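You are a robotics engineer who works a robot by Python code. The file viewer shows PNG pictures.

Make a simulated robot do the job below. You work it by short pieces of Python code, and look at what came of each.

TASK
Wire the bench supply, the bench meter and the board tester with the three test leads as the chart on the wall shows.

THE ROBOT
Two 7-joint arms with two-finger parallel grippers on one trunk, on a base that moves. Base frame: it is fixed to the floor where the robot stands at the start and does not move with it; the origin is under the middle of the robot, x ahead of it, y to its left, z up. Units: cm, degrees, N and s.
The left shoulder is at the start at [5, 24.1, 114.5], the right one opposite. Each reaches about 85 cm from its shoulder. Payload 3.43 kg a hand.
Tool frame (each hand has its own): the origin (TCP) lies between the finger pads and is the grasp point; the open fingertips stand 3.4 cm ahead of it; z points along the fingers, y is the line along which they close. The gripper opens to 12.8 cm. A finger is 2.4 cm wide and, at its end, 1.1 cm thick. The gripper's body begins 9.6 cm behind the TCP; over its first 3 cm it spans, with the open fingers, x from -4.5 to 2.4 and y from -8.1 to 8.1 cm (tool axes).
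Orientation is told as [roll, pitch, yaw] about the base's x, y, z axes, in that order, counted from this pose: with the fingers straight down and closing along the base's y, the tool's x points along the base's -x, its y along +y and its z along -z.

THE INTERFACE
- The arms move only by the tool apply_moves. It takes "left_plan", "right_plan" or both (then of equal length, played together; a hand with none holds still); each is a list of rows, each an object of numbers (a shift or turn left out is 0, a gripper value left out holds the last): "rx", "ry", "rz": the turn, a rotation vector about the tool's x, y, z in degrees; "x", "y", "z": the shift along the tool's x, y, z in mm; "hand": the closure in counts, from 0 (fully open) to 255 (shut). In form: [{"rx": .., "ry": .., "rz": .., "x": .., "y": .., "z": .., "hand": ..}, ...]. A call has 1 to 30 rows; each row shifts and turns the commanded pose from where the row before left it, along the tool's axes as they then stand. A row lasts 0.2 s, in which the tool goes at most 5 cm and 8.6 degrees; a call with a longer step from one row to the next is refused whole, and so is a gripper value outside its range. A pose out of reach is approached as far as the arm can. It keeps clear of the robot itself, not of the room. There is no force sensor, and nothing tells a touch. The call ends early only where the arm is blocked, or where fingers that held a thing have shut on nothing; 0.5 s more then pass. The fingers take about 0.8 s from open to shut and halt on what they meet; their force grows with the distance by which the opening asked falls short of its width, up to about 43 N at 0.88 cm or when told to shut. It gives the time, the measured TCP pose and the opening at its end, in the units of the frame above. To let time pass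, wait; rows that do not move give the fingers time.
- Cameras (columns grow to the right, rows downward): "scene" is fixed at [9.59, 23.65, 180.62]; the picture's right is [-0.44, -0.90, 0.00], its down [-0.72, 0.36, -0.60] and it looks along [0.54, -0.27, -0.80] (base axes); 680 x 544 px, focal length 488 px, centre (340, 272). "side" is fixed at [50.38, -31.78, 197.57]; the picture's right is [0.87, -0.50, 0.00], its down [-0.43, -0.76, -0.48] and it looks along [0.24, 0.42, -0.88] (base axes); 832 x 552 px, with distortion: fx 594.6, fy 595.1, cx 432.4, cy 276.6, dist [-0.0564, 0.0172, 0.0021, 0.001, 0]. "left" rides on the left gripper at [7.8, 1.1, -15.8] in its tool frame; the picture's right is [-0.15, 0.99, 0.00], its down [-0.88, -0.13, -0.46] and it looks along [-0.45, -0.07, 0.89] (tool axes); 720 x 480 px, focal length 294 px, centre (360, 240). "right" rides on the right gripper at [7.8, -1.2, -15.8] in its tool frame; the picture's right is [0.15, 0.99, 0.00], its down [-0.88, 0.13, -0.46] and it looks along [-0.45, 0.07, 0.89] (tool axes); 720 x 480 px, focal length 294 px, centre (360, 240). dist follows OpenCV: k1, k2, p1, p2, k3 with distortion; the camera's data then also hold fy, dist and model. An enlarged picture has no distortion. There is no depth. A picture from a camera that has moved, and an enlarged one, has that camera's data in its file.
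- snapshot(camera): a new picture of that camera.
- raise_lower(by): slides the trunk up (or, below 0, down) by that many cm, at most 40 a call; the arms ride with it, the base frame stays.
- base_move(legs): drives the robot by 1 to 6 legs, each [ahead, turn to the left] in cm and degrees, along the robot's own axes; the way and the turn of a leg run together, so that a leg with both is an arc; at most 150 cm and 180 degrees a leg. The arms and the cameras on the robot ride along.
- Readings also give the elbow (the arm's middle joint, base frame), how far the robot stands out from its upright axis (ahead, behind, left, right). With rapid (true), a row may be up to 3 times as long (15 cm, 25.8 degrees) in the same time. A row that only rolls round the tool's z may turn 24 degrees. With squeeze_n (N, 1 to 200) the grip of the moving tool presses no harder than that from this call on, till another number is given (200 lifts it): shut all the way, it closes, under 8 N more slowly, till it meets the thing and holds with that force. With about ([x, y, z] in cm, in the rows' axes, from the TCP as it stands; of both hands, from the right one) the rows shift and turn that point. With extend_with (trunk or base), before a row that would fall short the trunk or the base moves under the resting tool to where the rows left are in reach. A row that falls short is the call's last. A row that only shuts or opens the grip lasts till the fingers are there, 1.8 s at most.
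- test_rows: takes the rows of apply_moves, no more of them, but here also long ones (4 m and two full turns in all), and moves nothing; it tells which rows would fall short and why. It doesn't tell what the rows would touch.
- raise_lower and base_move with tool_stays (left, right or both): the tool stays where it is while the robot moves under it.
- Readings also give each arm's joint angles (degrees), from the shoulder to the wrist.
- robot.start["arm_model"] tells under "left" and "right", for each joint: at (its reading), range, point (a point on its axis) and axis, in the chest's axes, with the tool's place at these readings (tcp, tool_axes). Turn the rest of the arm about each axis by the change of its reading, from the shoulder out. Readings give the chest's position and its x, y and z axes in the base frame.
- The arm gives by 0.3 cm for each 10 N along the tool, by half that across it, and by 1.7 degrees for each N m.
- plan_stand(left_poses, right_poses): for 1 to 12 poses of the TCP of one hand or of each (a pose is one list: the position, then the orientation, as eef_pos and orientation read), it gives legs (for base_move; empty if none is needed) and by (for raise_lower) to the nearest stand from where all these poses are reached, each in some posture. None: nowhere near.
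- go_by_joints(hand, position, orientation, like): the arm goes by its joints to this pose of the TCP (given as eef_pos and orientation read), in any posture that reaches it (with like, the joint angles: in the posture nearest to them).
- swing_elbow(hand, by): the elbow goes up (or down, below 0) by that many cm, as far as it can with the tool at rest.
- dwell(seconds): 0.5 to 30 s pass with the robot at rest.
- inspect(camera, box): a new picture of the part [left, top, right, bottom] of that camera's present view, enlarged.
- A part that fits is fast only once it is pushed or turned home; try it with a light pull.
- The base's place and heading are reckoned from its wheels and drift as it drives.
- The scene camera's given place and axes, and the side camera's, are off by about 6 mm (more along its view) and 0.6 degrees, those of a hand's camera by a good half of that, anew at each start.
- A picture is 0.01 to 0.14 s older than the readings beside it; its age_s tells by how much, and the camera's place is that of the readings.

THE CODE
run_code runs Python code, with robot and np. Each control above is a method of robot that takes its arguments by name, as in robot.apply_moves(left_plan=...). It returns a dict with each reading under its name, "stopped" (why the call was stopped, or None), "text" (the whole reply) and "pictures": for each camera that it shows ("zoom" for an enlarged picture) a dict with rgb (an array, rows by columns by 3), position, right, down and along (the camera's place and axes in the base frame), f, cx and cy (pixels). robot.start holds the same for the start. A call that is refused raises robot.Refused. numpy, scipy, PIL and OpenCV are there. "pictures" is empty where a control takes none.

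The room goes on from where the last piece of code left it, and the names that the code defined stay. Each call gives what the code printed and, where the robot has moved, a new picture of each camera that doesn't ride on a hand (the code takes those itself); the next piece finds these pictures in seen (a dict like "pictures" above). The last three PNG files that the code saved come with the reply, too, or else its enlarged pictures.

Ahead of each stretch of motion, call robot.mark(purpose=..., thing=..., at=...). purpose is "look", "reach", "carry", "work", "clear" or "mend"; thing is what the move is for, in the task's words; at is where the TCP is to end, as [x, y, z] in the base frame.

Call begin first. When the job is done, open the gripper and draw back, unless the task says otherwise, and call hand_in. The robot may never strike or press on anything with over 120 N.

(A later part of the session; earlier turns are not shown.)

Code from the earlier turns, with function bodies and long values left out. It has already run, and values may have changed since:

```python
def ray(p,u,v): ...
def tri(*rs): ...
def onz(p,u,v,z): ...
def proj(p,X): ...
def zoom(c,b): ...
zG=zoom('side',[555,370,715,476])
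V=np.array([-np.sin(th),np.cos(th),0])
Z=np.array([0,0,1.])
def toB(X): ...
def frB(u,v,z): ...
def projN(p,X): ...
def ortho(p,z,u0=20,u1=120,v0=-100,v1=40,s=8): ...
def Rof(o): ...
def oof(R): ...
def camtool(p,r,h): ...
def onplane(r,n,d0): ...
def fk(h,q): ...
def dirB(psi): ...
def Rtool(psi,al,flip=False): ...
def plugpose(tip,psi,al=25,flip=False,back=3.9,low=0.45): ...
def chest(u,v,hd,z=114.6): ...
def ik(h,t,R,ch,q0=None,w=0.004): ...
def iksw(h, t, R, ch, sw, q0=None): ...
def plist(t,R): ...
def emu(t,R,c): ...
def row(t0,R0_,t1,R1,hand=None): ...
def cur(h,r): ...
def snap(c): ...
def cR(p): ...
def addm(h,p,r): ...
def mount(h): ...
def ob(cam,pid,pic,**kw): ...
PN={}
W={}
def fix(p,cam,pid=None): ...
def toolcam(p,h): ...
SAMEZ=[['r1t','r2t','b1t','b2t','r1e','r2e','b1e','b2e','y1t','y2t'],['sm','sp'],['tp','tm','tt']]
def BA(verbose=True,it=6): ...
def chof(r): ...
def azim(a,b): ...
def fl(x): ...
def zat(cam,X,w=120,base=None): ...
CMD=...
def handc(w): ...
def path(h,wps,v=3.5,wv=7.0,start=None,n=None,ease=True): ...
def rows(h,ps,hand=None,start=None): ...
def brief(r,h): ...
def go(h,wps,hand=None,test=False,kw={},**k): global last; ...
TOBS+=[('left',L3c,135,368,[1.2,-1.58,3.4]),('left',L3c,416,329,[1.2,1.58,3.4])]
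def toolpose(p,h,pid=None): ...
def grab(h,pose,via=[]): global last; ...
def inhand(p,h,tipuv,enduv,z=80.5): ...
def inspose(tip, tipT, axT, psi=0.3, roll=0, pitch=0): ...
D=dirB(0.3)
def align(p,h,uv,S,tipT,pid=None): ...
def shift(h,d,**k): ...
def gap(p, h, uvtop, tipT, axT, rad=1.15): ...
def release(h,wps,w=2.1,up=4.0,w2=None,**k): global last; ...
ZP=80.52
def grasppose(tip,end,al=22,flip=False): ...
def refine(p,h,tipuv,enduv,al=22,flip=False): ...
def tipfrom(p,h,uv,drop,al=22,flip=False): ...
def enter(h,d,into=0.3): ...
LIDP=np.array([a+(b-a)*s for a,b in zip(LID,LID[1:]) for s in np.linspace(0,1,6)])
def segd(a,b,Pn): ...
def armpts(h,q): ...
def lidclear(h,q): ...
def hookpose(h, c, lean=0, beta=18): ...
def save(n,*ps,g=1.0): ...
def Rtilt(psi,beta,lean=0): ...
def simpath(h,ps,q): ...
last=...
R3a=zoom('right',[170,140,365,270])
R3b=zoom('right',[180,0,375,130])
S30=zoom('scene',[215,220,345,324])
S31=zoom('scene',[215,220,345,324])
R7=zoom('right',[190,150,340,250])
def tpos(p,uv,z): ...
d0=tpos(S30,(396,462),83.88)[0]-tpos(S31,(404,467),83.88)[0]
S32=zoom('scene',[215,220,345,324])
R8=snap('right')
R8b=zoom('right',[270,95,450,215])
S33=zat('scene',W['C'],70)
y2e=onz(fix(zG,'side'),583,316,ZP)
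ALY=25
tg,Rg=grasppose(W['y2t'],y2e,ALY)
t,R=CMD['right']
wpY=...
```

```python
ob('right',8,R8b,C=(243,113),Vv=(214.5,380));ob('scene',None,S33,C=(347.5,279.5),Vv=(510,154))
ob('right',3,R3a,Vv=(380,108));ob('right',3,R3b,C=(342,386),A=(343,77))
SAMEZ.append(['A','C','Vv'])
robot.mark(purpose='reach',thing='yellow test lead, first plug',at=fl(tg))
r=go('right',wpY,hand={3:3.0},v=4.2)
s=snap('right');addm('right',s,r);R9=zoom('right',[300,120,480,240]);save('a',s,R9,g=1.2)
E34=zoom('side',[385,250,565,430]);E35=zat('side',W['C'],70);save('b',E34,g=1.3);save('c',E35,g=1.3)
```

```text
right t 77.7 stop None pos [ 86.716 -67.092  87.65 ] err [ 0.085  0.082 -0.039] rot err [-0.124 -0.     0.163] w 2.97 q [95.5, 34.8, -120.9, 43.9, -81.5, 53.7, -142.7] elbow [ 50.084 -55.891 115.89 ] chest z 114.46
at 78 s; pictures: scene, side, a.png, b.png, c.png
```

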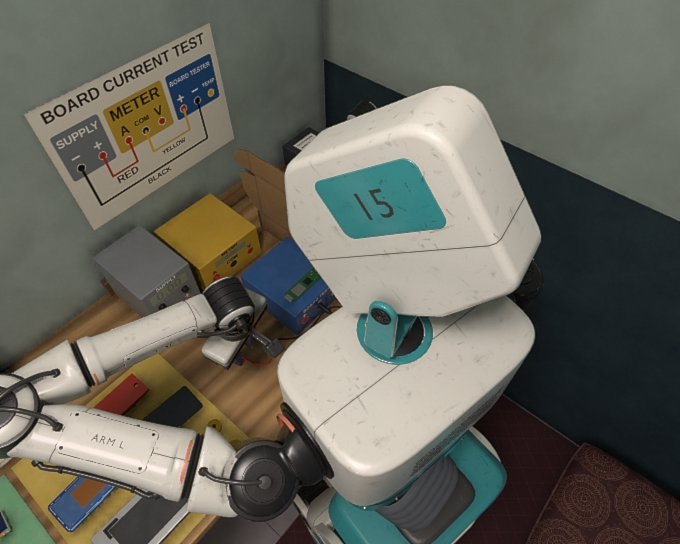

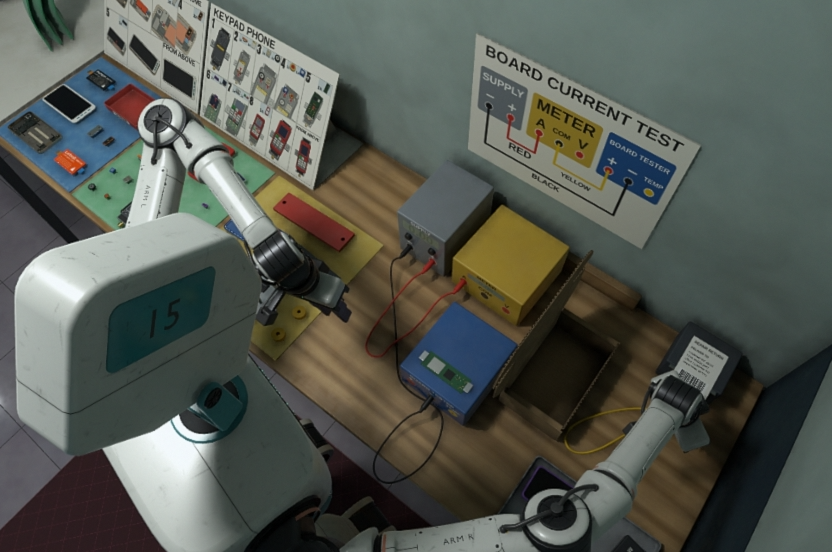

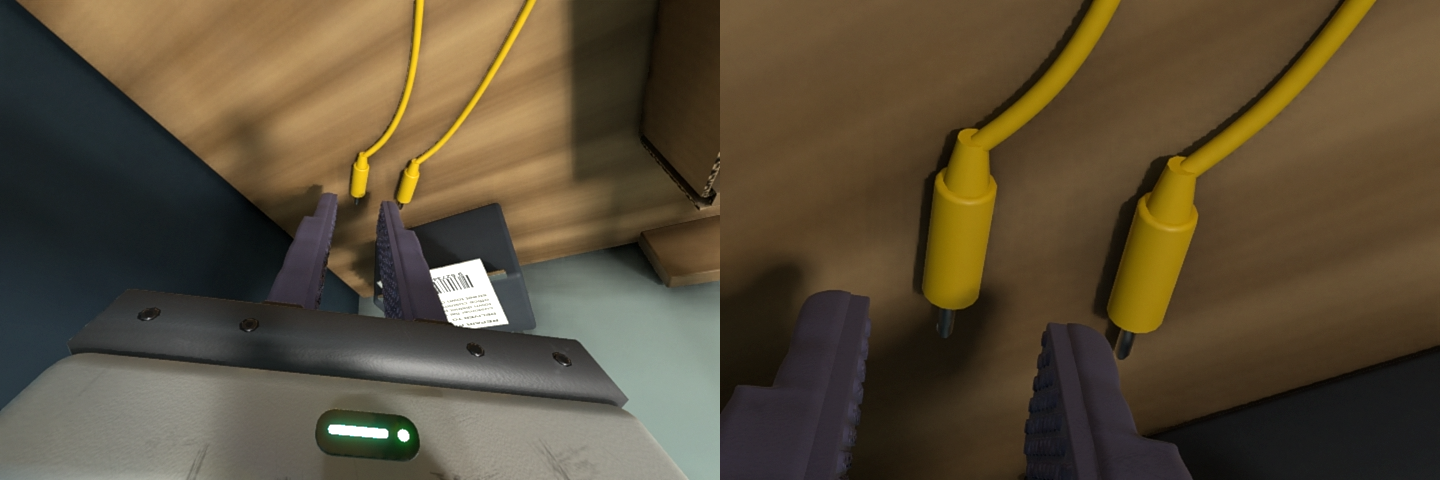

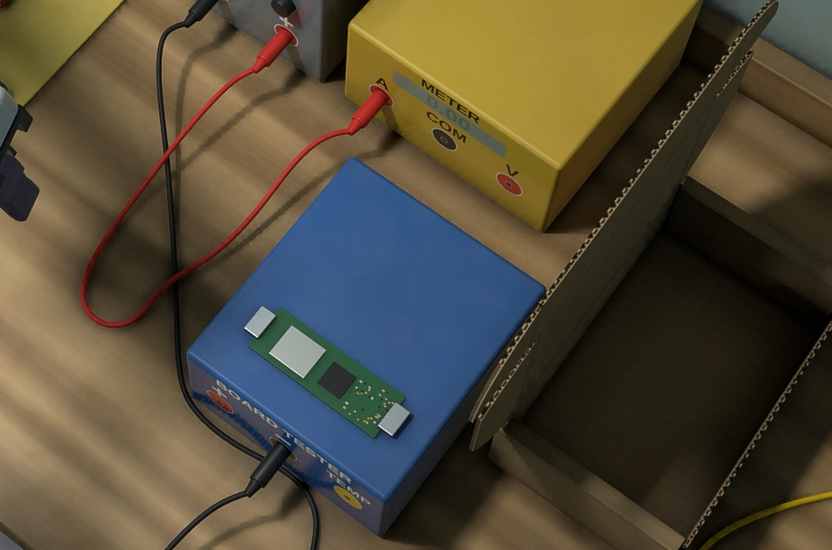

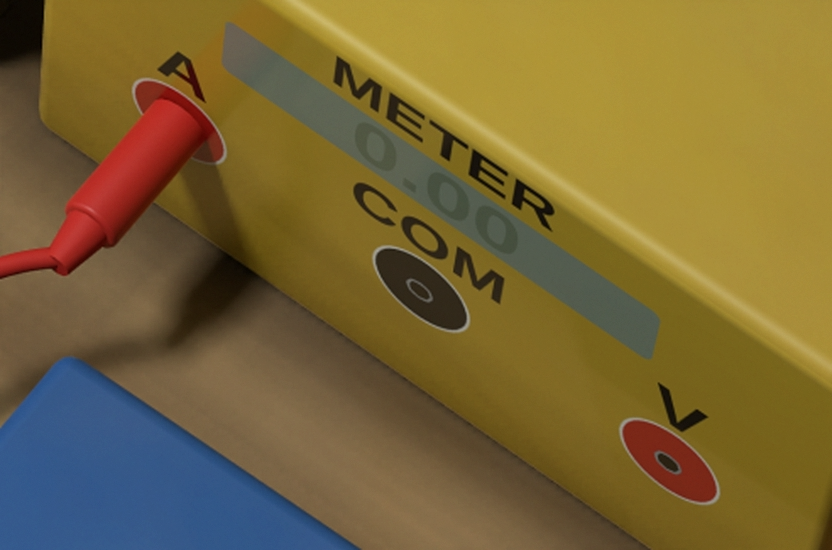

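```python
ob('side',None,E35,C=(420,290.5),Vv=(668,463))
ob('right',9,R9,y2t=(224,334),y1t=(402,356),y2e=(248,135),y1e=(458,163))
ob('side',None,zG,y2e=(583,316),y1e=(535,221))
TOBS+=[('right',R9,149,296,[1.2,-1.54,3.4]),('right',R9,327,323,[1.2,1.54,3.4])]
SAMEZ[0]+=['y1e','y2e']
BA(['y1t','y2t','y1e','y2e','A','C','Vv','tp','r1t'],it=4)
print(np.linalg.norm(W['y2t']-W['y2e']),np.linalg.norm(W['y1t']-W['y1e']),np.linalg.norm(W['r1t']-W['r1e']),PN[('right',9)])
g=refine(R9,'right',(224,334),(248,135),ALY)
t,R=toolpose(R9,'right',9);print(toB(t-CMD['right'][0]),toB(t+R@[1.2,0,3.4]))
E36=zoom('side',[390,340,500,430]);save('a',E36,g=1.3)
```

```text
chi2 56.89504082818816 173
scene [-0.169  0.171  0.535  0.051  0.287  0.545]
side [-0.135  0.263 -0.212  0.182 -0.295  0.023]
left [-0.208 -0.02   0.438 -0.148  0.166 -0.3  ]
right [ 0.269  0.006 -0.156 -0.443 -0.181 -0.114]
A [ 86.938 -15.618  83.867] [0.046 0.037 0.067]
C [ 86.804 -21.206  83.86 ] [0.047 0.035 0.072]
Vv [ 86.701 -26.807  83.854] [0.048 0.036 0.069]
r1t [65.939  2.076 80.541] [0.044 0.052 0.072]
tp [ 66.844 -20.978  83.883] [0.047 0.049 0.077]
y1e [ 88.263 -63.571  80.529] [0.096 0.065 0.085]
y1t [ 92.439 -66.56   80.533] [0.109 0.066 0.081]
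y2e [ 85.996 -66.743  80.528] [0.095 0.067 0.084]
y2t [ 90.136 -69.736  80.531] [0.109 0.07  0.081]
[]
tool res 0.057689413848273856
5.108250388672271 5.1356234677709285 5.1212361443734284 [-0.002  0.009  0.005 -0.    -0.012  0.008]
tip [ 90.18  -69.705  80.52 ] end [ 85.951 -66.743  80.52 ] len 5.1628672439711485 az -35.00971936502869 tool err [ 0.052  0.141 -0.233] grasp [ 86.642 -67.227  83.689]
[ 0.058  0.132 -0.229] [ 86.971 -67.247  83.871]
at 78 s; pictures: a.png
```

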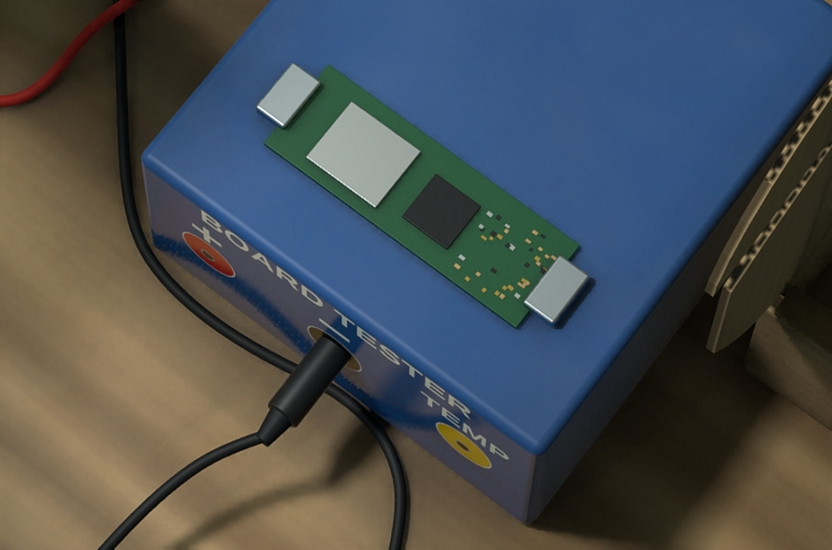

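```python
TP,e=tri(ray(fix(E36,'side'),209,255),ray(fix(S32,'scene'),470,522));print(toB(TP),e)
TP=onz(fix(E36,'side'),209,255,83.88);TT=onz(fix(E36,'side'),464,445,83.88);print(toB(TP),toB(TT),azim(TP,TT))
r=grab('right',(g[0]+0.08*Z,g[1]))
R10=zoom('right',[300,165,420,245]);addm('right',R10,r);print(toB(toolpose(R10,'right')[0]));R10b=zoom('right',[290,160,440,260])
save('a',R10,R10b,g=1.3)
```

```text
[ 62.18  -20.815  83.86 ] [0.05, 0.05]
[ 62.13  -20.837  83.88 ] [ 62.193 -31.216  83.88 ] 90.3476038695007
right t 79.1 stop None pos [ 86.68  -67.283  83.57 ] err [ 0.09   0.085 -0.199] rot err [-0.078  0.1    0.263] w 1.07 q [90.3, 33.8, -119.5, 40.4, -80.8, 49.9, -146.3] elbow [ 50.392 -55.304 113.71 ] chest z 114.45
[ 86.648 -67.161  83.549]
at 79 s; pictures: scene, side, a.png
```

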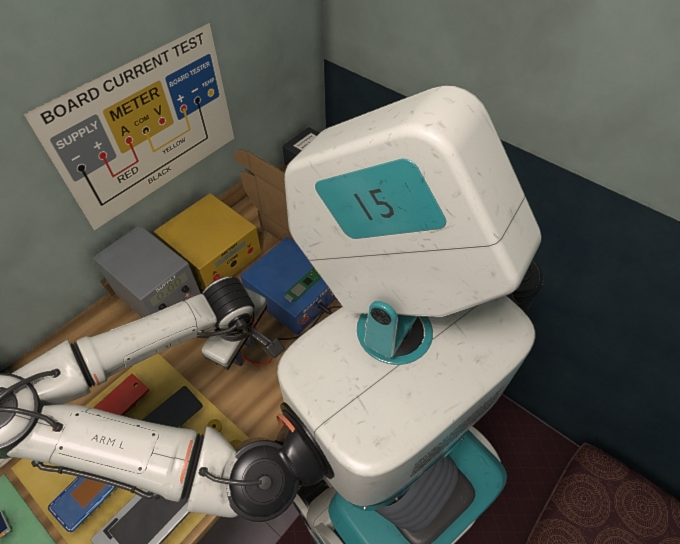

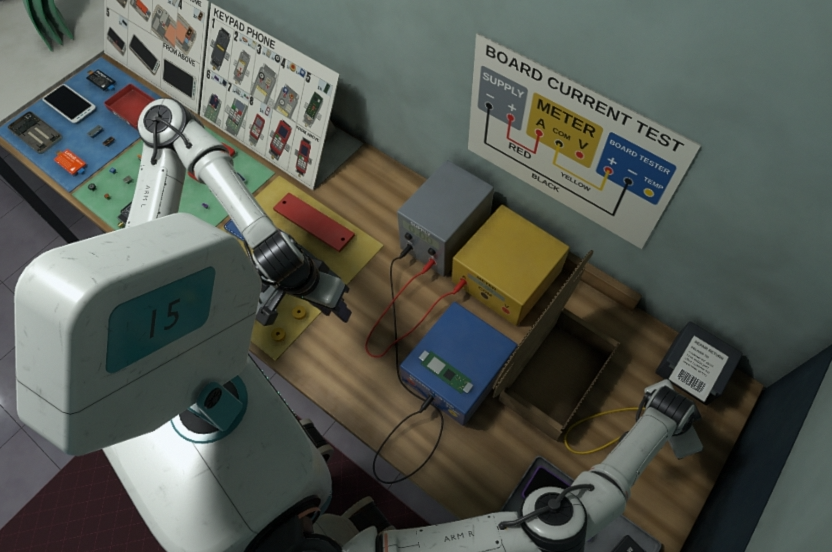

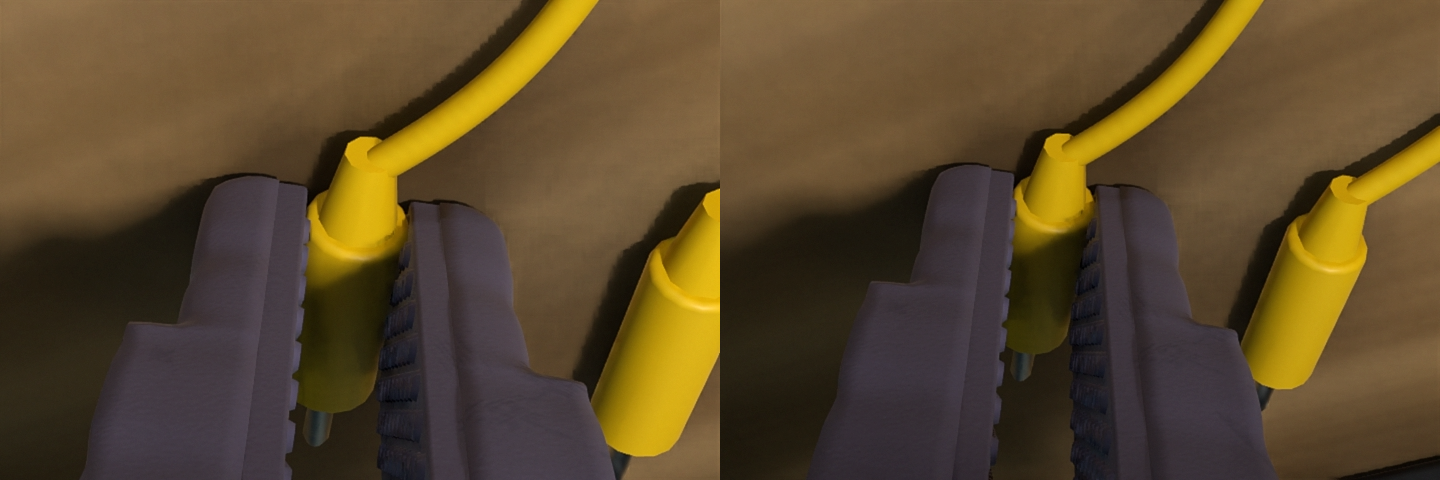

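```python
tipT,axT=tipfrom(R10,'right',(316,443),3.05,ALY);print(tipT,axT,inhand(R10,'right',(316,443),(369,152),80.53))
CH=chof(last)
def ip(u,v,z,**k): return inspose(frB(u,v,z),tipT,axT,**k)
wpR=[ip(89,-69,88,psi=-34,pitch=-2),ip(74,-63,96,psi=-25,pitch=-10),ip(62,-50,94,psi=-14,pitch=-15),ip(59.5,-36,91.5,psi=-7,pitch=-14),ip(59.8,-24,88.5,psi=-1,pitch=-4),inspose(TP-1.6*D+1.0*Z,tipT,axT),inspose(TP-0.9*D+0.1*Z,tipT,axT)]
psR=path('right',wpR,v=3.3)
simpath('right',psR,last['right_joint angles'])
print(min(np.linalg.norm(LIDP-(t+R@[-4.5,0,-12.5]),axis=1).min()-3 for t,R in psR))
RL=Rtilt(0.3,2,15)
wpL=[(frB(76,-14,99),Rtilt(5,6,12)),(frB(82.5,-21,95),RL),(frB(82.6,-21.7,91),RL),(frB(81.9,-21.7,89.55),RL)]
psL=path('left',wpL,n=16);psL+= [psL[-1]]*(len(psR)-len(psL))
simpath('left',psL[:16:3],last['left_joint angles'])
print(len(psR),robot.test_rows(right_plan=rows('right',psR),left_plan=rows('left',psL))['text'])
```

```text
tool [ 86.648 -67.161  83.549] tip [ 90.189 -69.682  80.53 ] end [ 85.947 -66.703  80.53 ] len 5.1827869010932845 az -35.075833045607396
[-2.702 -0.017  4.625] [-0.906  0.     0.423] (array([-2.673, -0.02 ,  4.568]), array([-0.907,  0.002,  0.421]))
[ 86.5 -67.2  86. ] [  94.   35. -120.   43.  -81.   53. -146.] 0.0 [ 49.9 -56.1 115.1] [ 78.5 -61.7 107.4] 26.2 [21.  17.9 19.3 21.9 22.3]
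[ 86.  -66.9  89.3] [  98.   37. -120.   47.  -81.   57. -146.] 0.0 [ 49.1 -56.7 117. ] [ 78.2 -61.6 110.9] 24.5 [22.5 18.9 19.5 20.4 21.7]
[ 85.2 -66.5  91.8] [ 102.   39. -120.   50.  -81.   60. -146.] 0.0 [ 48.3 -57.3 118.5] [ 77.6 -61.4 113.6] 23.3 [23.9 19.7 19.9 19.4 21. ]
[ 83.4 -65.8  94. ] [ 106.   42. -120.   56.  -81.   63. -146.] 0.0 [ 46.6 -58.5 120.1] [ 76.2 -61.3 116. ] 22.2 [26.  20.8 20.2 18.5 20.6]
[ 80.7 -65.   96.1] [ 111.   47. -121.   65.  -82.   66. -145.] 0.0 [ 44.  -60.1 121.5] [ 73.9 -61.  118.3] 21.2 [28.4 21.6 20.2 17.7 20.3]
[ 77.5 -64.1  97.9] [ 116.   52. -121.   74.  -83.   70. -143.] 0.0 [ 41.1 -61.5 122.4] [ 71.  -60.5 120.3] 20.2 [30.5 22.  19.9 16.9 20.3]
[ 74.2 -63.   99.1] [ 120.   57. -121.   83.  -84.   74. -142.] 0.0 [ 38.2 -62.7 122.7] [ 68.1 -59.8 121.7] 19.1 [31.8 22.3 19.2 16.1 20.5]
[ 71.2 -61.7  99.7] [ 123.   62. -121.   90.  -85.   77. -141.] 0.0 [ 35.8 -63.6 122.5] [ 65.6 -59.  122.5] 18.0 [32.6 22.5 18.4 15.  20.7]
[ 68.6 -60.2  99.7] [ 126.   66. -121.   97.  -85.   79. -140.] 0.0 [ 33.9 -64.2 122. ] [ 63.3 -57.9 122.6] 16.6 [33.  22.1 17.1 13.7 20.8]
[ 65.9 -58.2  99.5] [ 128.   69. -121.  104.  -86.   81. -138.] 0.0 [ 32.1 -64.7 121.3] [ 60.9 -56.2 122.5] 14.7 [33.2 21.2 15.6 12.1 20.7]
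[ 63.3 -55.9  99.2] [ 129.   72. -121.  112.  -86.   83. -135.] 0.0 [ 30.6 -65.1 120.6] [ 58.6 -54.1 122.2] 12.6 [33.4 20.3 14.  10.4 20.7]
[ 61.  -53.3  98.7] [ 130.   74. -121.  118.  -86.   85. -132.] 0.0 [ 29.7 -65.3 120.2] [ 56.6 -51.8 121.9] 10.4 [33.4 19.4 12.5  9.1 20.7]
[ 59.3 -50.6  98.3] [ 131.   74. -121.  124.  -85.   85. -129.] 0.0 [ 29.6 -65.3 120.2] [ 55.1 -49.4 121.5] 8.7 [33.4 18.4 11.   8.3 20.5]
[ 58.2 -47.8  97.9] [ 130.   73. -120.  128.  -84.   84. -125.] 0.0 [ 30.3 -65.1 120.7] [ 54.2 -46.9 121.1] 7.5 [33.4 17.4  9.5  7.8 20. ]
[ 57.4 -44.8  97.4] [ 130.   70. -120.  133.  -84.   82. -120.] 0.0 [ 31.6 -64.8 121.5] [ 53.2 -44.  120.6] 7.3 [33.3 16.4  8.   7.8 19.5]
[ 56.7 -41.6  96.8] [ 129.   65. -119.  136.  -84.   79. -114.] 0.0 [ 33.6 -64.1 122.7] [ 52.4 -40.8 120. ] 8.3 [33.1 15.7  6.8  8.5 19.1]
[ 56.2 -38.3  96.1] [ 127.   59. -118.  139.  -85.   76. -107.] 0.0 [ 36.3 -62.9 124.1] [ 51.9 -37.6 119.3] 10.2 [32.6 15.2  6.2  9.3 18.9]
[ 56.  -35.1  95.4] [ 125.   53. -117.  140.  -86.   74. -101.] 0.0 [ 39.4 -61.3 125.3] [ 51.3 -34.6 118.6] 12.4 [31.7 15.2  6.2  9.8 19. ]
[ 56.2 -31.8  94.7] [ 124.   44. -116.  141.  -89.   71.  -93.] 0.54 [ 42.9 -58.8 126.7] [ 50.9 -31.2 117.7] 10.8 [30.  15.6  6.9  9.9 19.2]
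[ 56.3 -28.3  93.9] [ 122.   35. -115.  141.  -92.   68.  -84.] 0.9 [ 46.3 -55.3 127.9] [ 50.2 -27.7 116.7] 10.3 [27.8 16.6  8.6 10.  20. ]
[ 56.2 -25.2  92.7] [ 121.   26. -115.  141.  -97.   67.  -75.] 0.97 [ 49.3 -51.6 128.5] [ 49.1 -24.6 115.2] 11.1 [25.3 17.4 10.8 10.7 21.3]
[ 56.1 -22.6  91.1] [ 119.   18. -115.  141. -105.   67.  -66.] 0.78 [ 51.9 -47.9 128.1] [ 47.8 -22.2 113.1] 12.6 [22.5 17.3 13.  12.  22.8]
[ 56.1 -20.8  88.3] [ 113.   12. -118.  141. -116.   70.  -57.] 0.14 [ 54.4 -45.  125.7] [ 46.4 -20.8 109.8] 14.3 [18.4 15.7 14.9 13.5 24.1]
[ 56.8 -20.8  87. ] [ 111.   11. -120.  140. -120.   69.  -56.] 0.0 [ 54.8 -44.9 124.7] [ 46.9 -20.9 108.4] 14.2 [17.4 14.6 14.7 13.2 23.7]
6.96567874501755
[62.3 -3.7 97.4] [ 116.   44. -101.  138.  -85.   79.  -62.] 0.0 [ 61.7  28.  124.3] [ 57.5  -1.5 120.4] 25.7 [51.2 33.7 28.4 24.8 34.4]
[68.1 -7.6 98.7] [ 113.   39. -100.  122.  -83.   77.  -77.] 0.0 [ 63.2  25.7 123.8] [ 64.3  -4.3 121.7] 21.7 [51.2 30.4 24.3 21.  29.9]
[ 73.5 -11.8  99. ] [109.  33. -99. 106. -80.  76. -90.] 0.0 [ 65.   22.1 122.9] [ 70.5  -7.4 122. ] 18.7 [50.5 27.1 20.5 17.3 26. ]
[ 78.7 -16.5  98.4] [ 104.   23.  -97.   87.  -78.   75. -103.] 0.0 [ 66.6  17.1 121.3] [ 76.7 -11.2 121.4] 14.3 [47.7 23.5 16.2 13.  21.8]
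[ 82.5 -21.   95. ] [  98.   13.  -97.   68.  -77.   74. -115.] 0.0 [ 67.5  11.6 118.4] [ 81.7 -14.9 117.8] 11.0 [42.5 18.6 12.1  8.5 17.7]
[ 81.9 -21.7  89.6] [  93.   12.  -99.   69.  -80.   68. -114.] 0.0 [ 67.7  11.1 115.7] [ 81.1 -15.6 112.3] 12.3 [41.4 16.  12.7  8.9 17. ]
24 every row is in reach
at 79 s; pictures: scene, side
```

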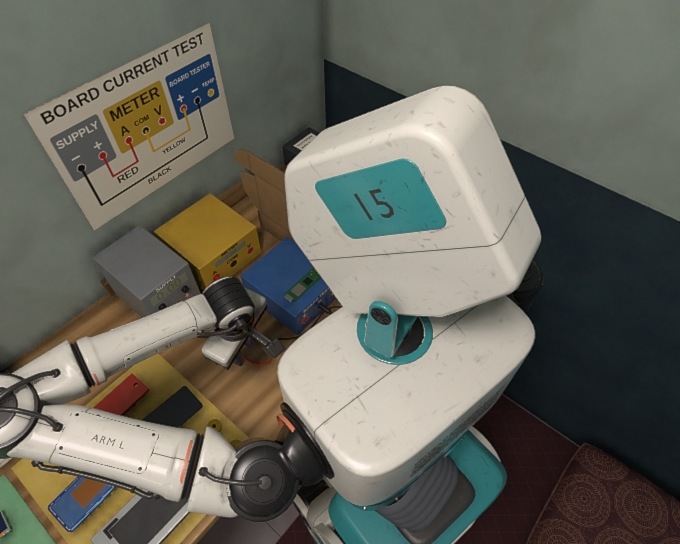

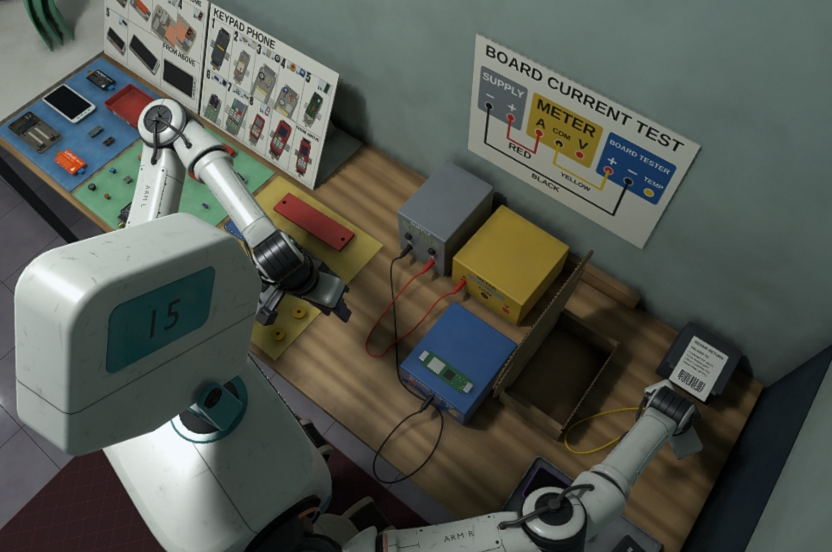

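```python
wpR=[ip(89,-69,88,psi=-34,pitch=-2),ip(74,-63,95,psi=-25,pitch=-10),ip(62.5,-50,93,psi=-14,pitch=-15),ip(60.7,-36,91,psi=-7,pitch=-15),ip(60.8,-24,88.5,psi=-1,pitch=-6),inspose(TP-1.3*D+1.0*Z,tipT,axT),inspose(TP-0.9*D+0.1*Z,tipT,axT)]
psR=path('right',wpR,v=3.3);psL=path('left',wpL,n=16)
def both(pl,pr,hl=None,hr=None):
    global last
    kw=dict(left_plan=rows('left',pl,hl),right_plan=rows('right',pr,hr));tr=robot.test_rows(**kw)['text']
    if 'every row' not in tr: print('TEST',tr);return None
    r=robot.apply_moves(**kw);last=r;CMD['left']=pl[-1];CMD['right']=pr[-1];brief(r,'left');brief(r,'right');return r
fin=inspose(TP+1.45*D,tipT,axT)
robot.mark(purpose='carry',thing='yellow test lead to board tester plus',at=fl(fin[0]))
r=both(psL,psR[:16])
E37=zoom('side',[440,330,720,520]);save('a',E37,g=1.4);sl=snap('left');sr=snap('right');save('b',sl,sr)
```

```text
left t 82.9 stop None pos [ 81.773 -21.771  89.37 ] err [-0.127 -0.071 -0.18 ] rot err [-0.097  0.316  0.019] w 2.96 q [92.3, 12.2, -98.5, 68.3, -80.3, 69.0, -114.2] elbow [ 67.876  11.078 115.75 ] chest z 114.53
right t 82.9 stop None pos [ 57.838 -41.405  95.83 ] err [ 0.042  0.066 -0.216] rot err [-0.074  0.3    0.149] w 1.07 q [127.6, 62.6, -121.3, 133.5, -84.8, 76.9, -114.4] elbow [ 34.865 -63.496 123.35 ] chest z 114.53
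at 83 s; pictures: scene, side, a.png, b.png
```

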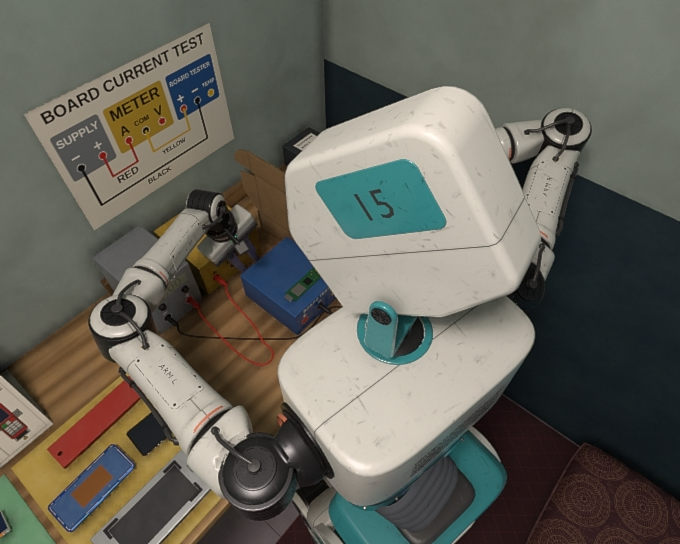

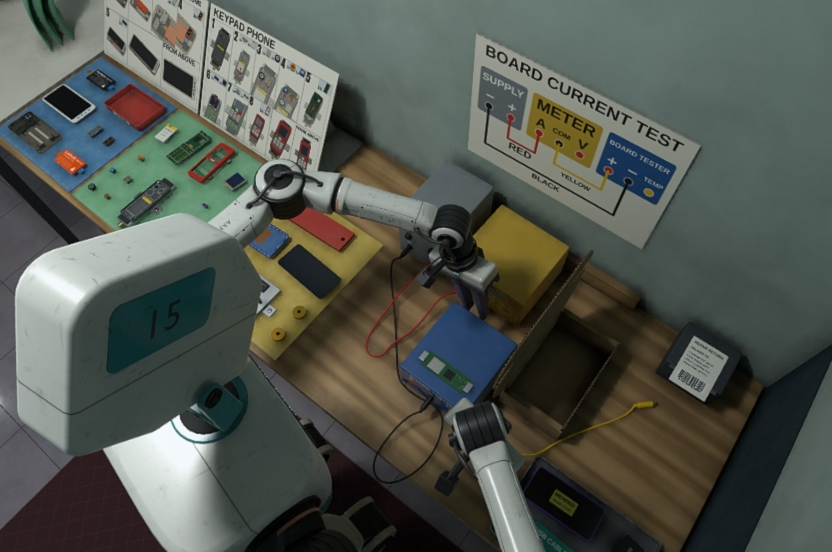

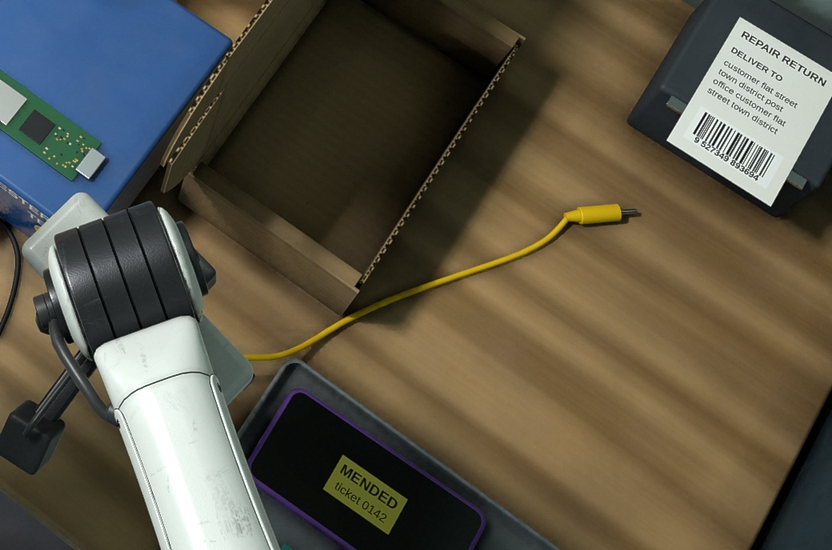

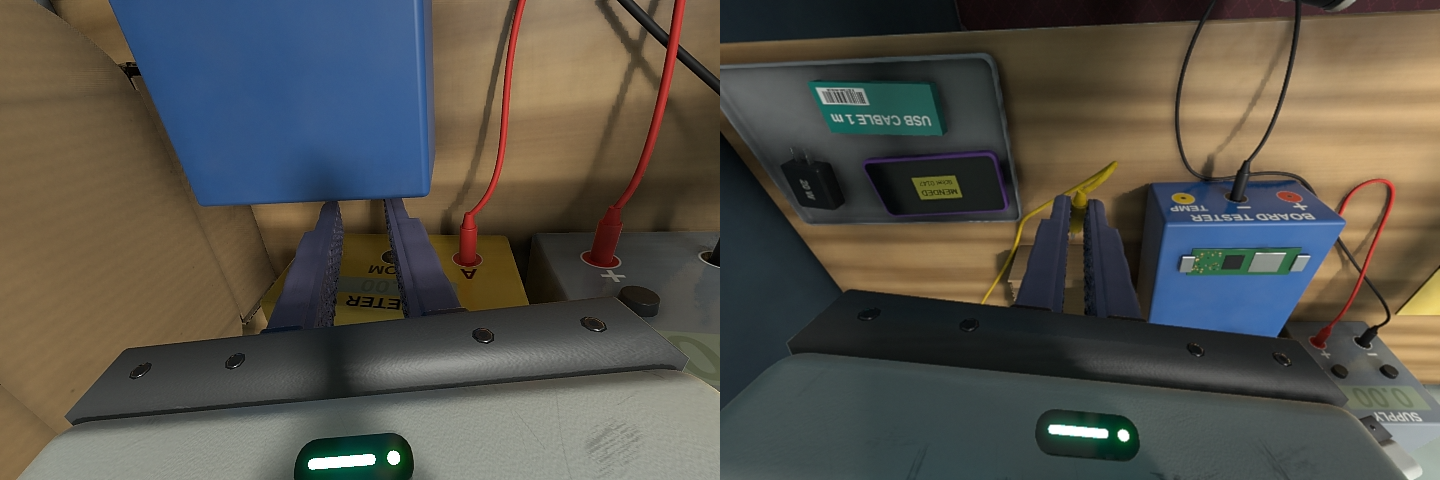

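```python
t,R=toolpose(sl,'left');e=toB(onz(fix(sl,'left'),360,198.5,88.15));f=toB(t+R@[1.2,0,1.3]);print(e,f)
gapL=float(np.clip(f[0]-e[0]-0.12,0,0.45))
n=len(psR)-16
pl=[(CMD['left'][0]-gapL*D*min(1,(i+1)/3),RL) for i in range(n)]
r=both(pl,psR[16:])
R11=zoom('right',[300,195,420,275]);addm('right',R11,r);R11b=zoom('right',[180,170,420,330]);sr=snap('right');save('b',R11,R11b,g=1.3)
E38=zoom('side',[440,330,720,520]);save('a',E38,sr,g=1.3)
```

```text
[ 80.105 -22.038  88.15 ] [ 80.786 -22.09   88.185]
left t 85.8 stop None pos [ 81.445 -21.754  89.56 ] err [-0.005 -0.051  0.01 ] rot err [-0.097  0.316  0.019] w 2.96 q [92.5, 12.6, -98.6, 69.5, -80.6, 68.7, -113.3] elbow [ 67.629  11.397 115.43 ] chest z 114.54
right t 85.8 stop None pos [ 56.881 -20.876  87.04 ] err [ 0.054 -0.029  0.01 ] rot err [ 0.069 -0.     0.363] w 1.07 q [110.2, 12.2, -120.0, 139.5, -120.5, 70.4, -56.9] elbow [ 54.727 -45.204 124.29 ] chest z 114.54
at 86 s; pictures: scene, side, b.png, a.png
```

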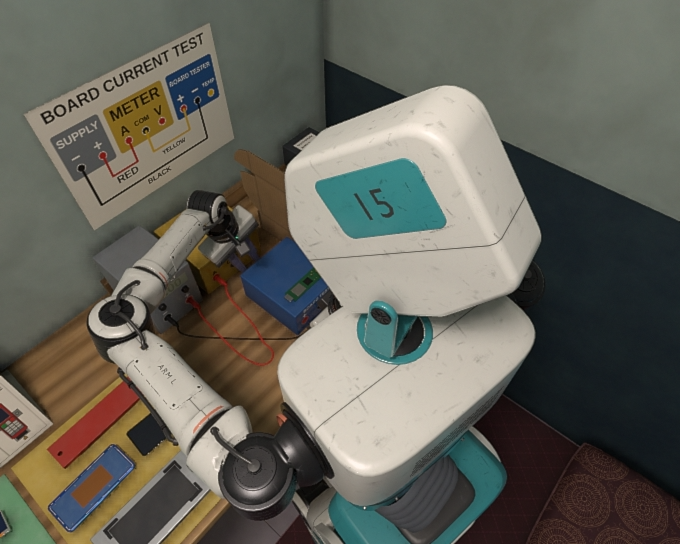

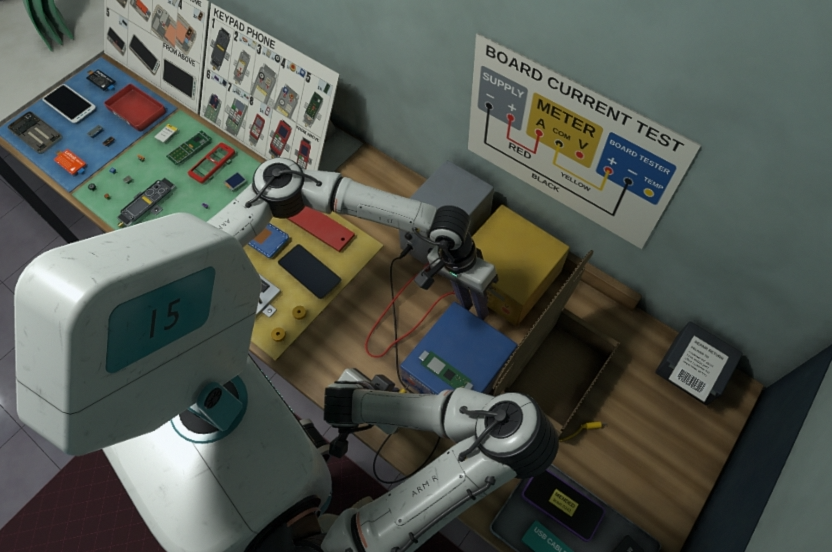

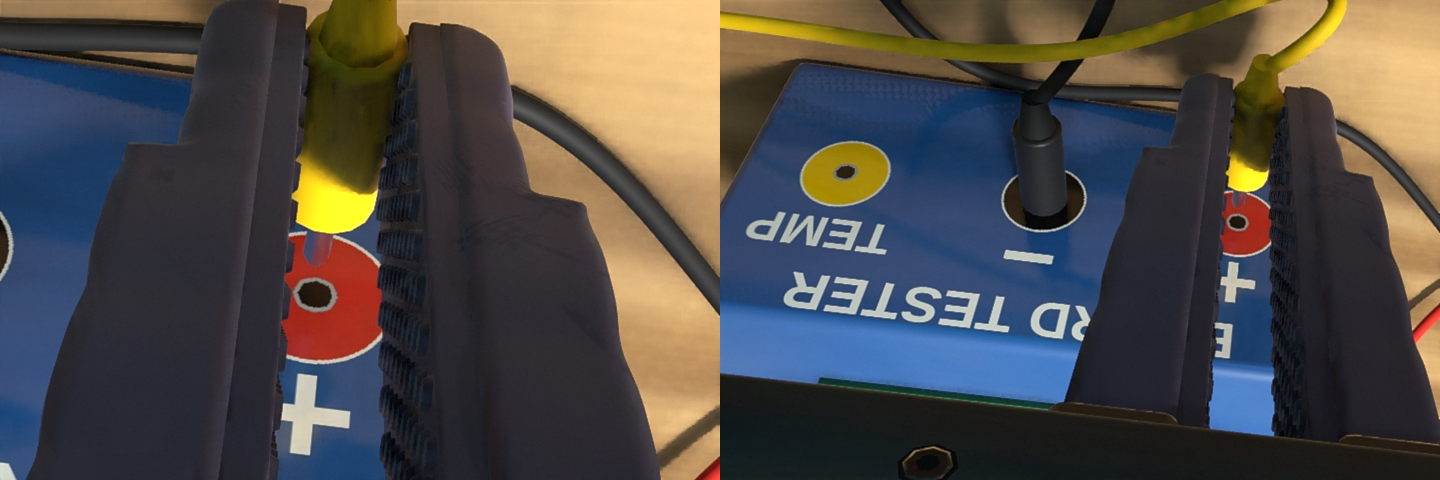

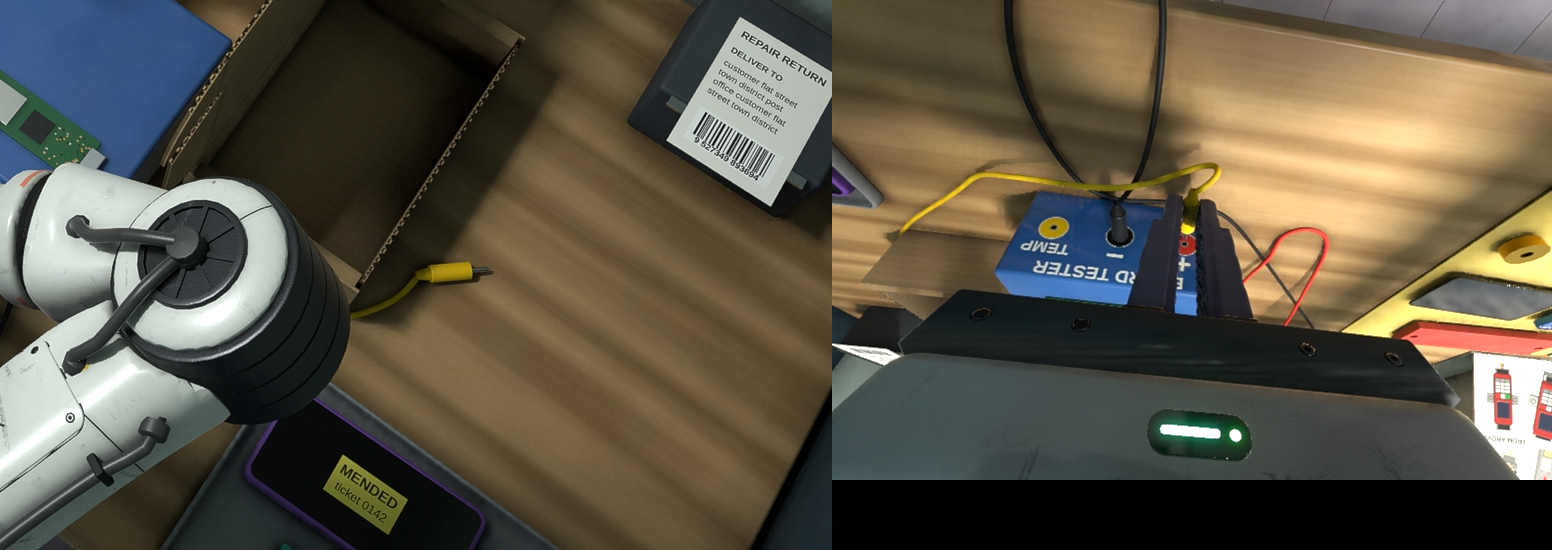

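```python
ob('right',11,R11,Tp=(315,295.5));ob('right',11,R11b,Tt=(125.5,172))
ob('side',None,E36,Tp=(209,255),Tt=(464,445));ob('scene',None,S32,Tp=(470,522));SAMEZ[2]+=['Tp','Tt']
BA(['Tp','Tt','tp','tt','C'],it=3)
tipT,axT=tipfrom(R11,'right',(316,263),3.05,ALY)
dl=align(R11,'right',(315,295.5),W['Tp'],tipT,11)
assert abs(dl[2])<0.35
robot.mark(purpose='work',thing='yellow test lead into board tester plus',at=fl(fin[0]))
r=enter('right',dl+0.05*D)
R12=zoom('right',[300,195,420,275]);L31=zoom('left',[290,160,440,260]);save('a',R12,L31,g=1.3)
```

```text
chi2 65.52461484422889 179
scene [-0.136  0.422  0.588  0.148  0.263  0.62 ]
side [-0.245  0.013 -0.206  0.076 -0.253  0.053]
left [-0.207 -0.024  0.439 -0.161  0.172 -0.265]
right [ 0.257  0.021 -0.159 -0.407 -0.17  -0.086]
C [ 86.795 -21.19   83.868] [0.046 0.035 0.07 ]
Tp [ 62.164 -20.738  83.849] [0.054 0.049 0.073]
Tt [ 62.192 -31.171  83.847] [0.062 0.048 0.075]
tp [ 66.848 -20.942  83.862] [0.046 0.046 0.069]
tt [ 66.949 -31.348  83.837] [0.056 0.041 0.074]
[]
tool res 0.0601032295707293
tip [ 61.247 -20.805  84.004] socket [ 62.164 -20.728  83.849] delta [ 0.917  0.077 -0.155] tool-cmd [0.021 0.064 0.027]
right t 86.8 stop None pos [ 57.865 -20.851  86.93 ] err [-0.228 -0.083  0.055] rot err [0.268 0.3   0.363] w 1.07 q [110.0, 12.3, -120.2, 137.4, -119.8, 69.4, -58.9] elbow [ 54.848 -45.514 124.22 ] chest z 114.59
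at 87 s; pictures: scene, side, a.png
```

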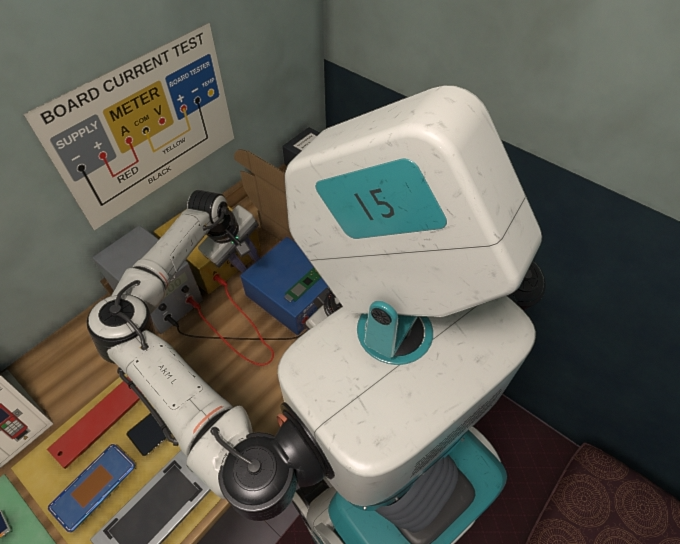

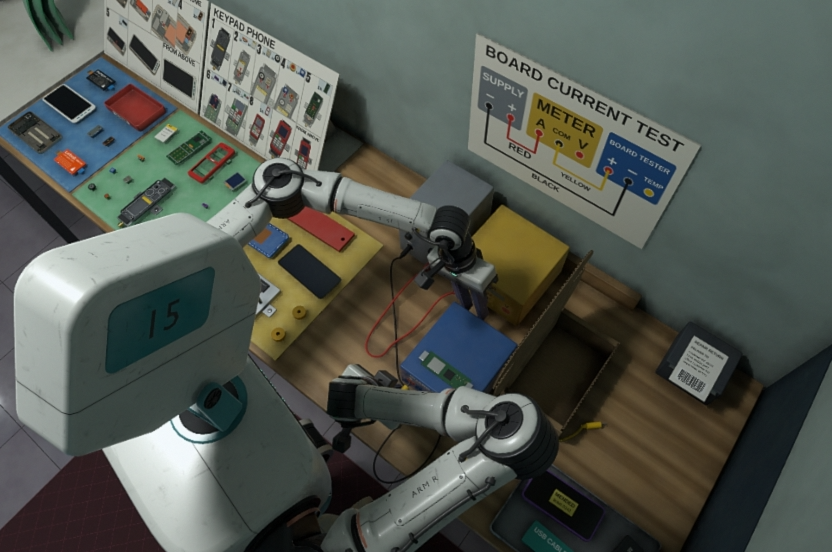

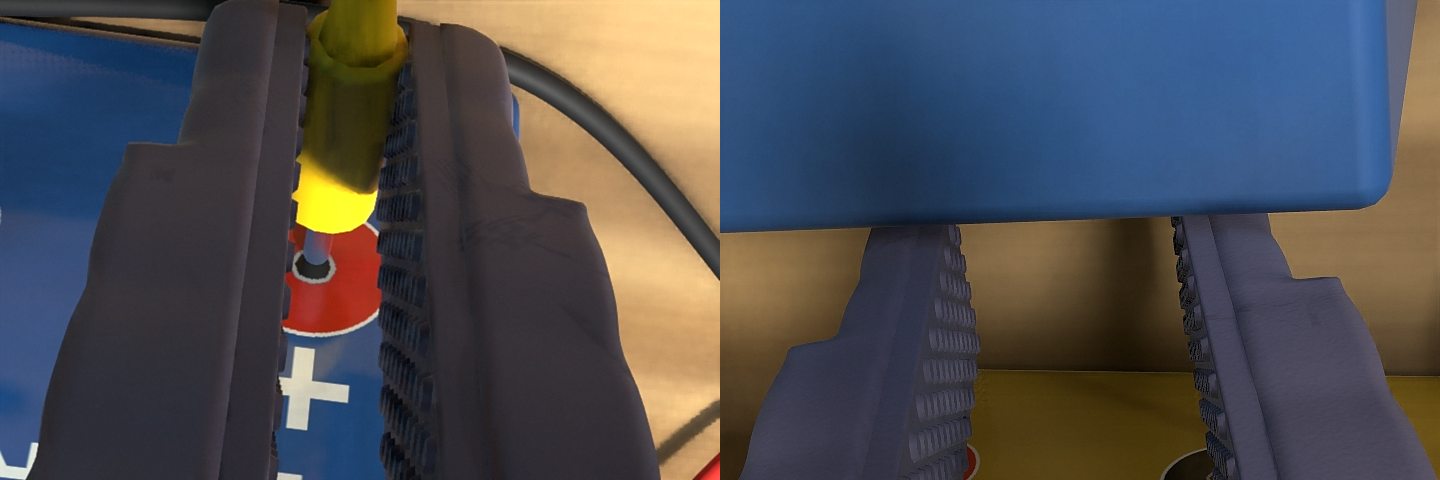

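```python
R13=zoom('right',[332,222,377,252]);R13b=zoom('right',[180,170,420,330]);E39=zat('side',W['Tp']-0.5*D,35)
save('a',R13,E39,g=1.3);save('b',R13b,g=1.2)
print(toB(toolpose(R12,'right')[0]-CMD['right'][0]),last['chest position'])
```

```text
[-0.293  0.11  -0.08 ] [28.79, 1.02, 114.59]
at 87 s; pictures: a.png, b.png
```

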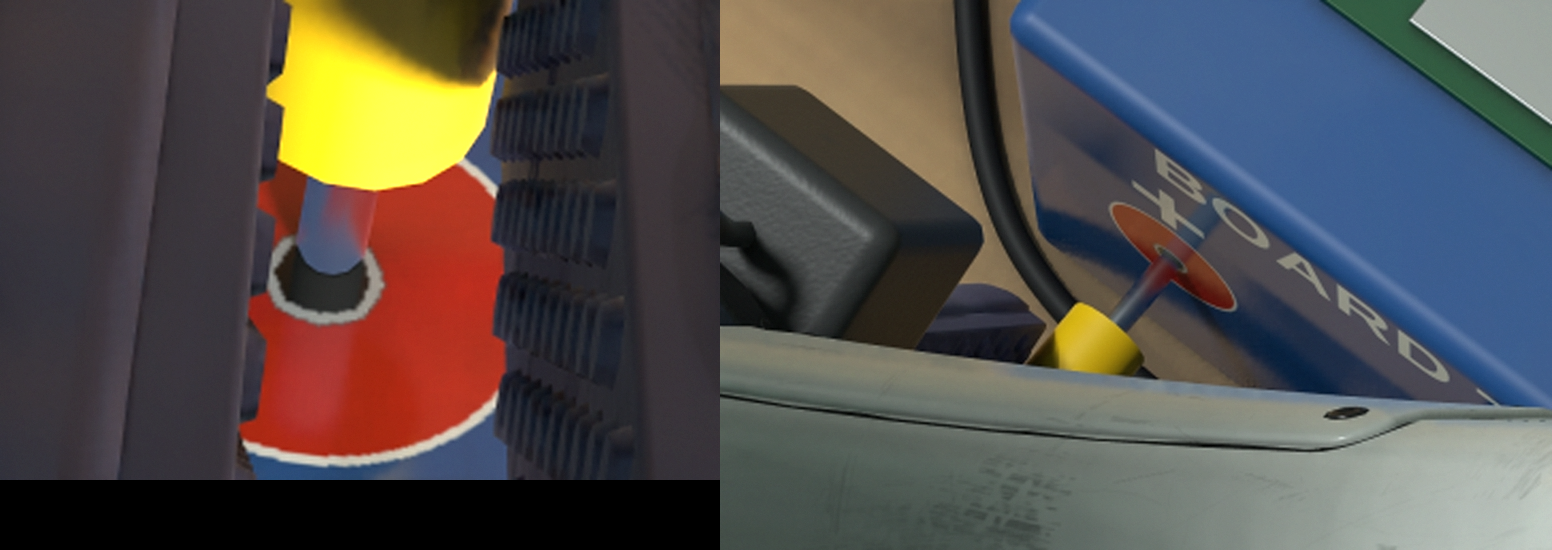

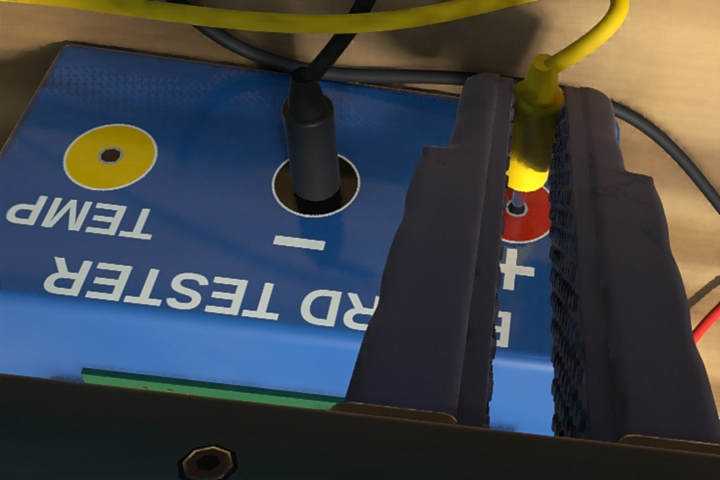

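```python
t,R=CMD['right']
ps=[(t-0.35*D+0.05*Z,R),(t-0.35*D+0.1*Z-0.02*V,R),(t+0.1*D+0.1*Z-0.02*V,R)]
r=robot.apply_moves(right_plan=rows('right',ps));last=r;CMD['right']=ps[-1];brief(r,'right')
R14=zoom('right',[332,222,377,252]);E40=zat('side',W['Tp']-0.5*D,35)
save('a',R14,E40,g=1.3);print(toB(toolpose(R14,'right')[0]-CMD['right'][0]))
```

```text
right t 87.8 stop None pos [ 58.168 -20.825  86.97 ] err [-0.025 -0.038 -0.005] rot err [0.226 0.2   0.272] w 1.07 q [110.2, 12.8, -120.1, 137.2, -119.7, 69.1, -59.6] elbow [ 54.71  -45.716 124.02 ] chest z 114.59
[-0.166  0.128 -0.049]
at 88 s; pictures: scene, side, a.png
```

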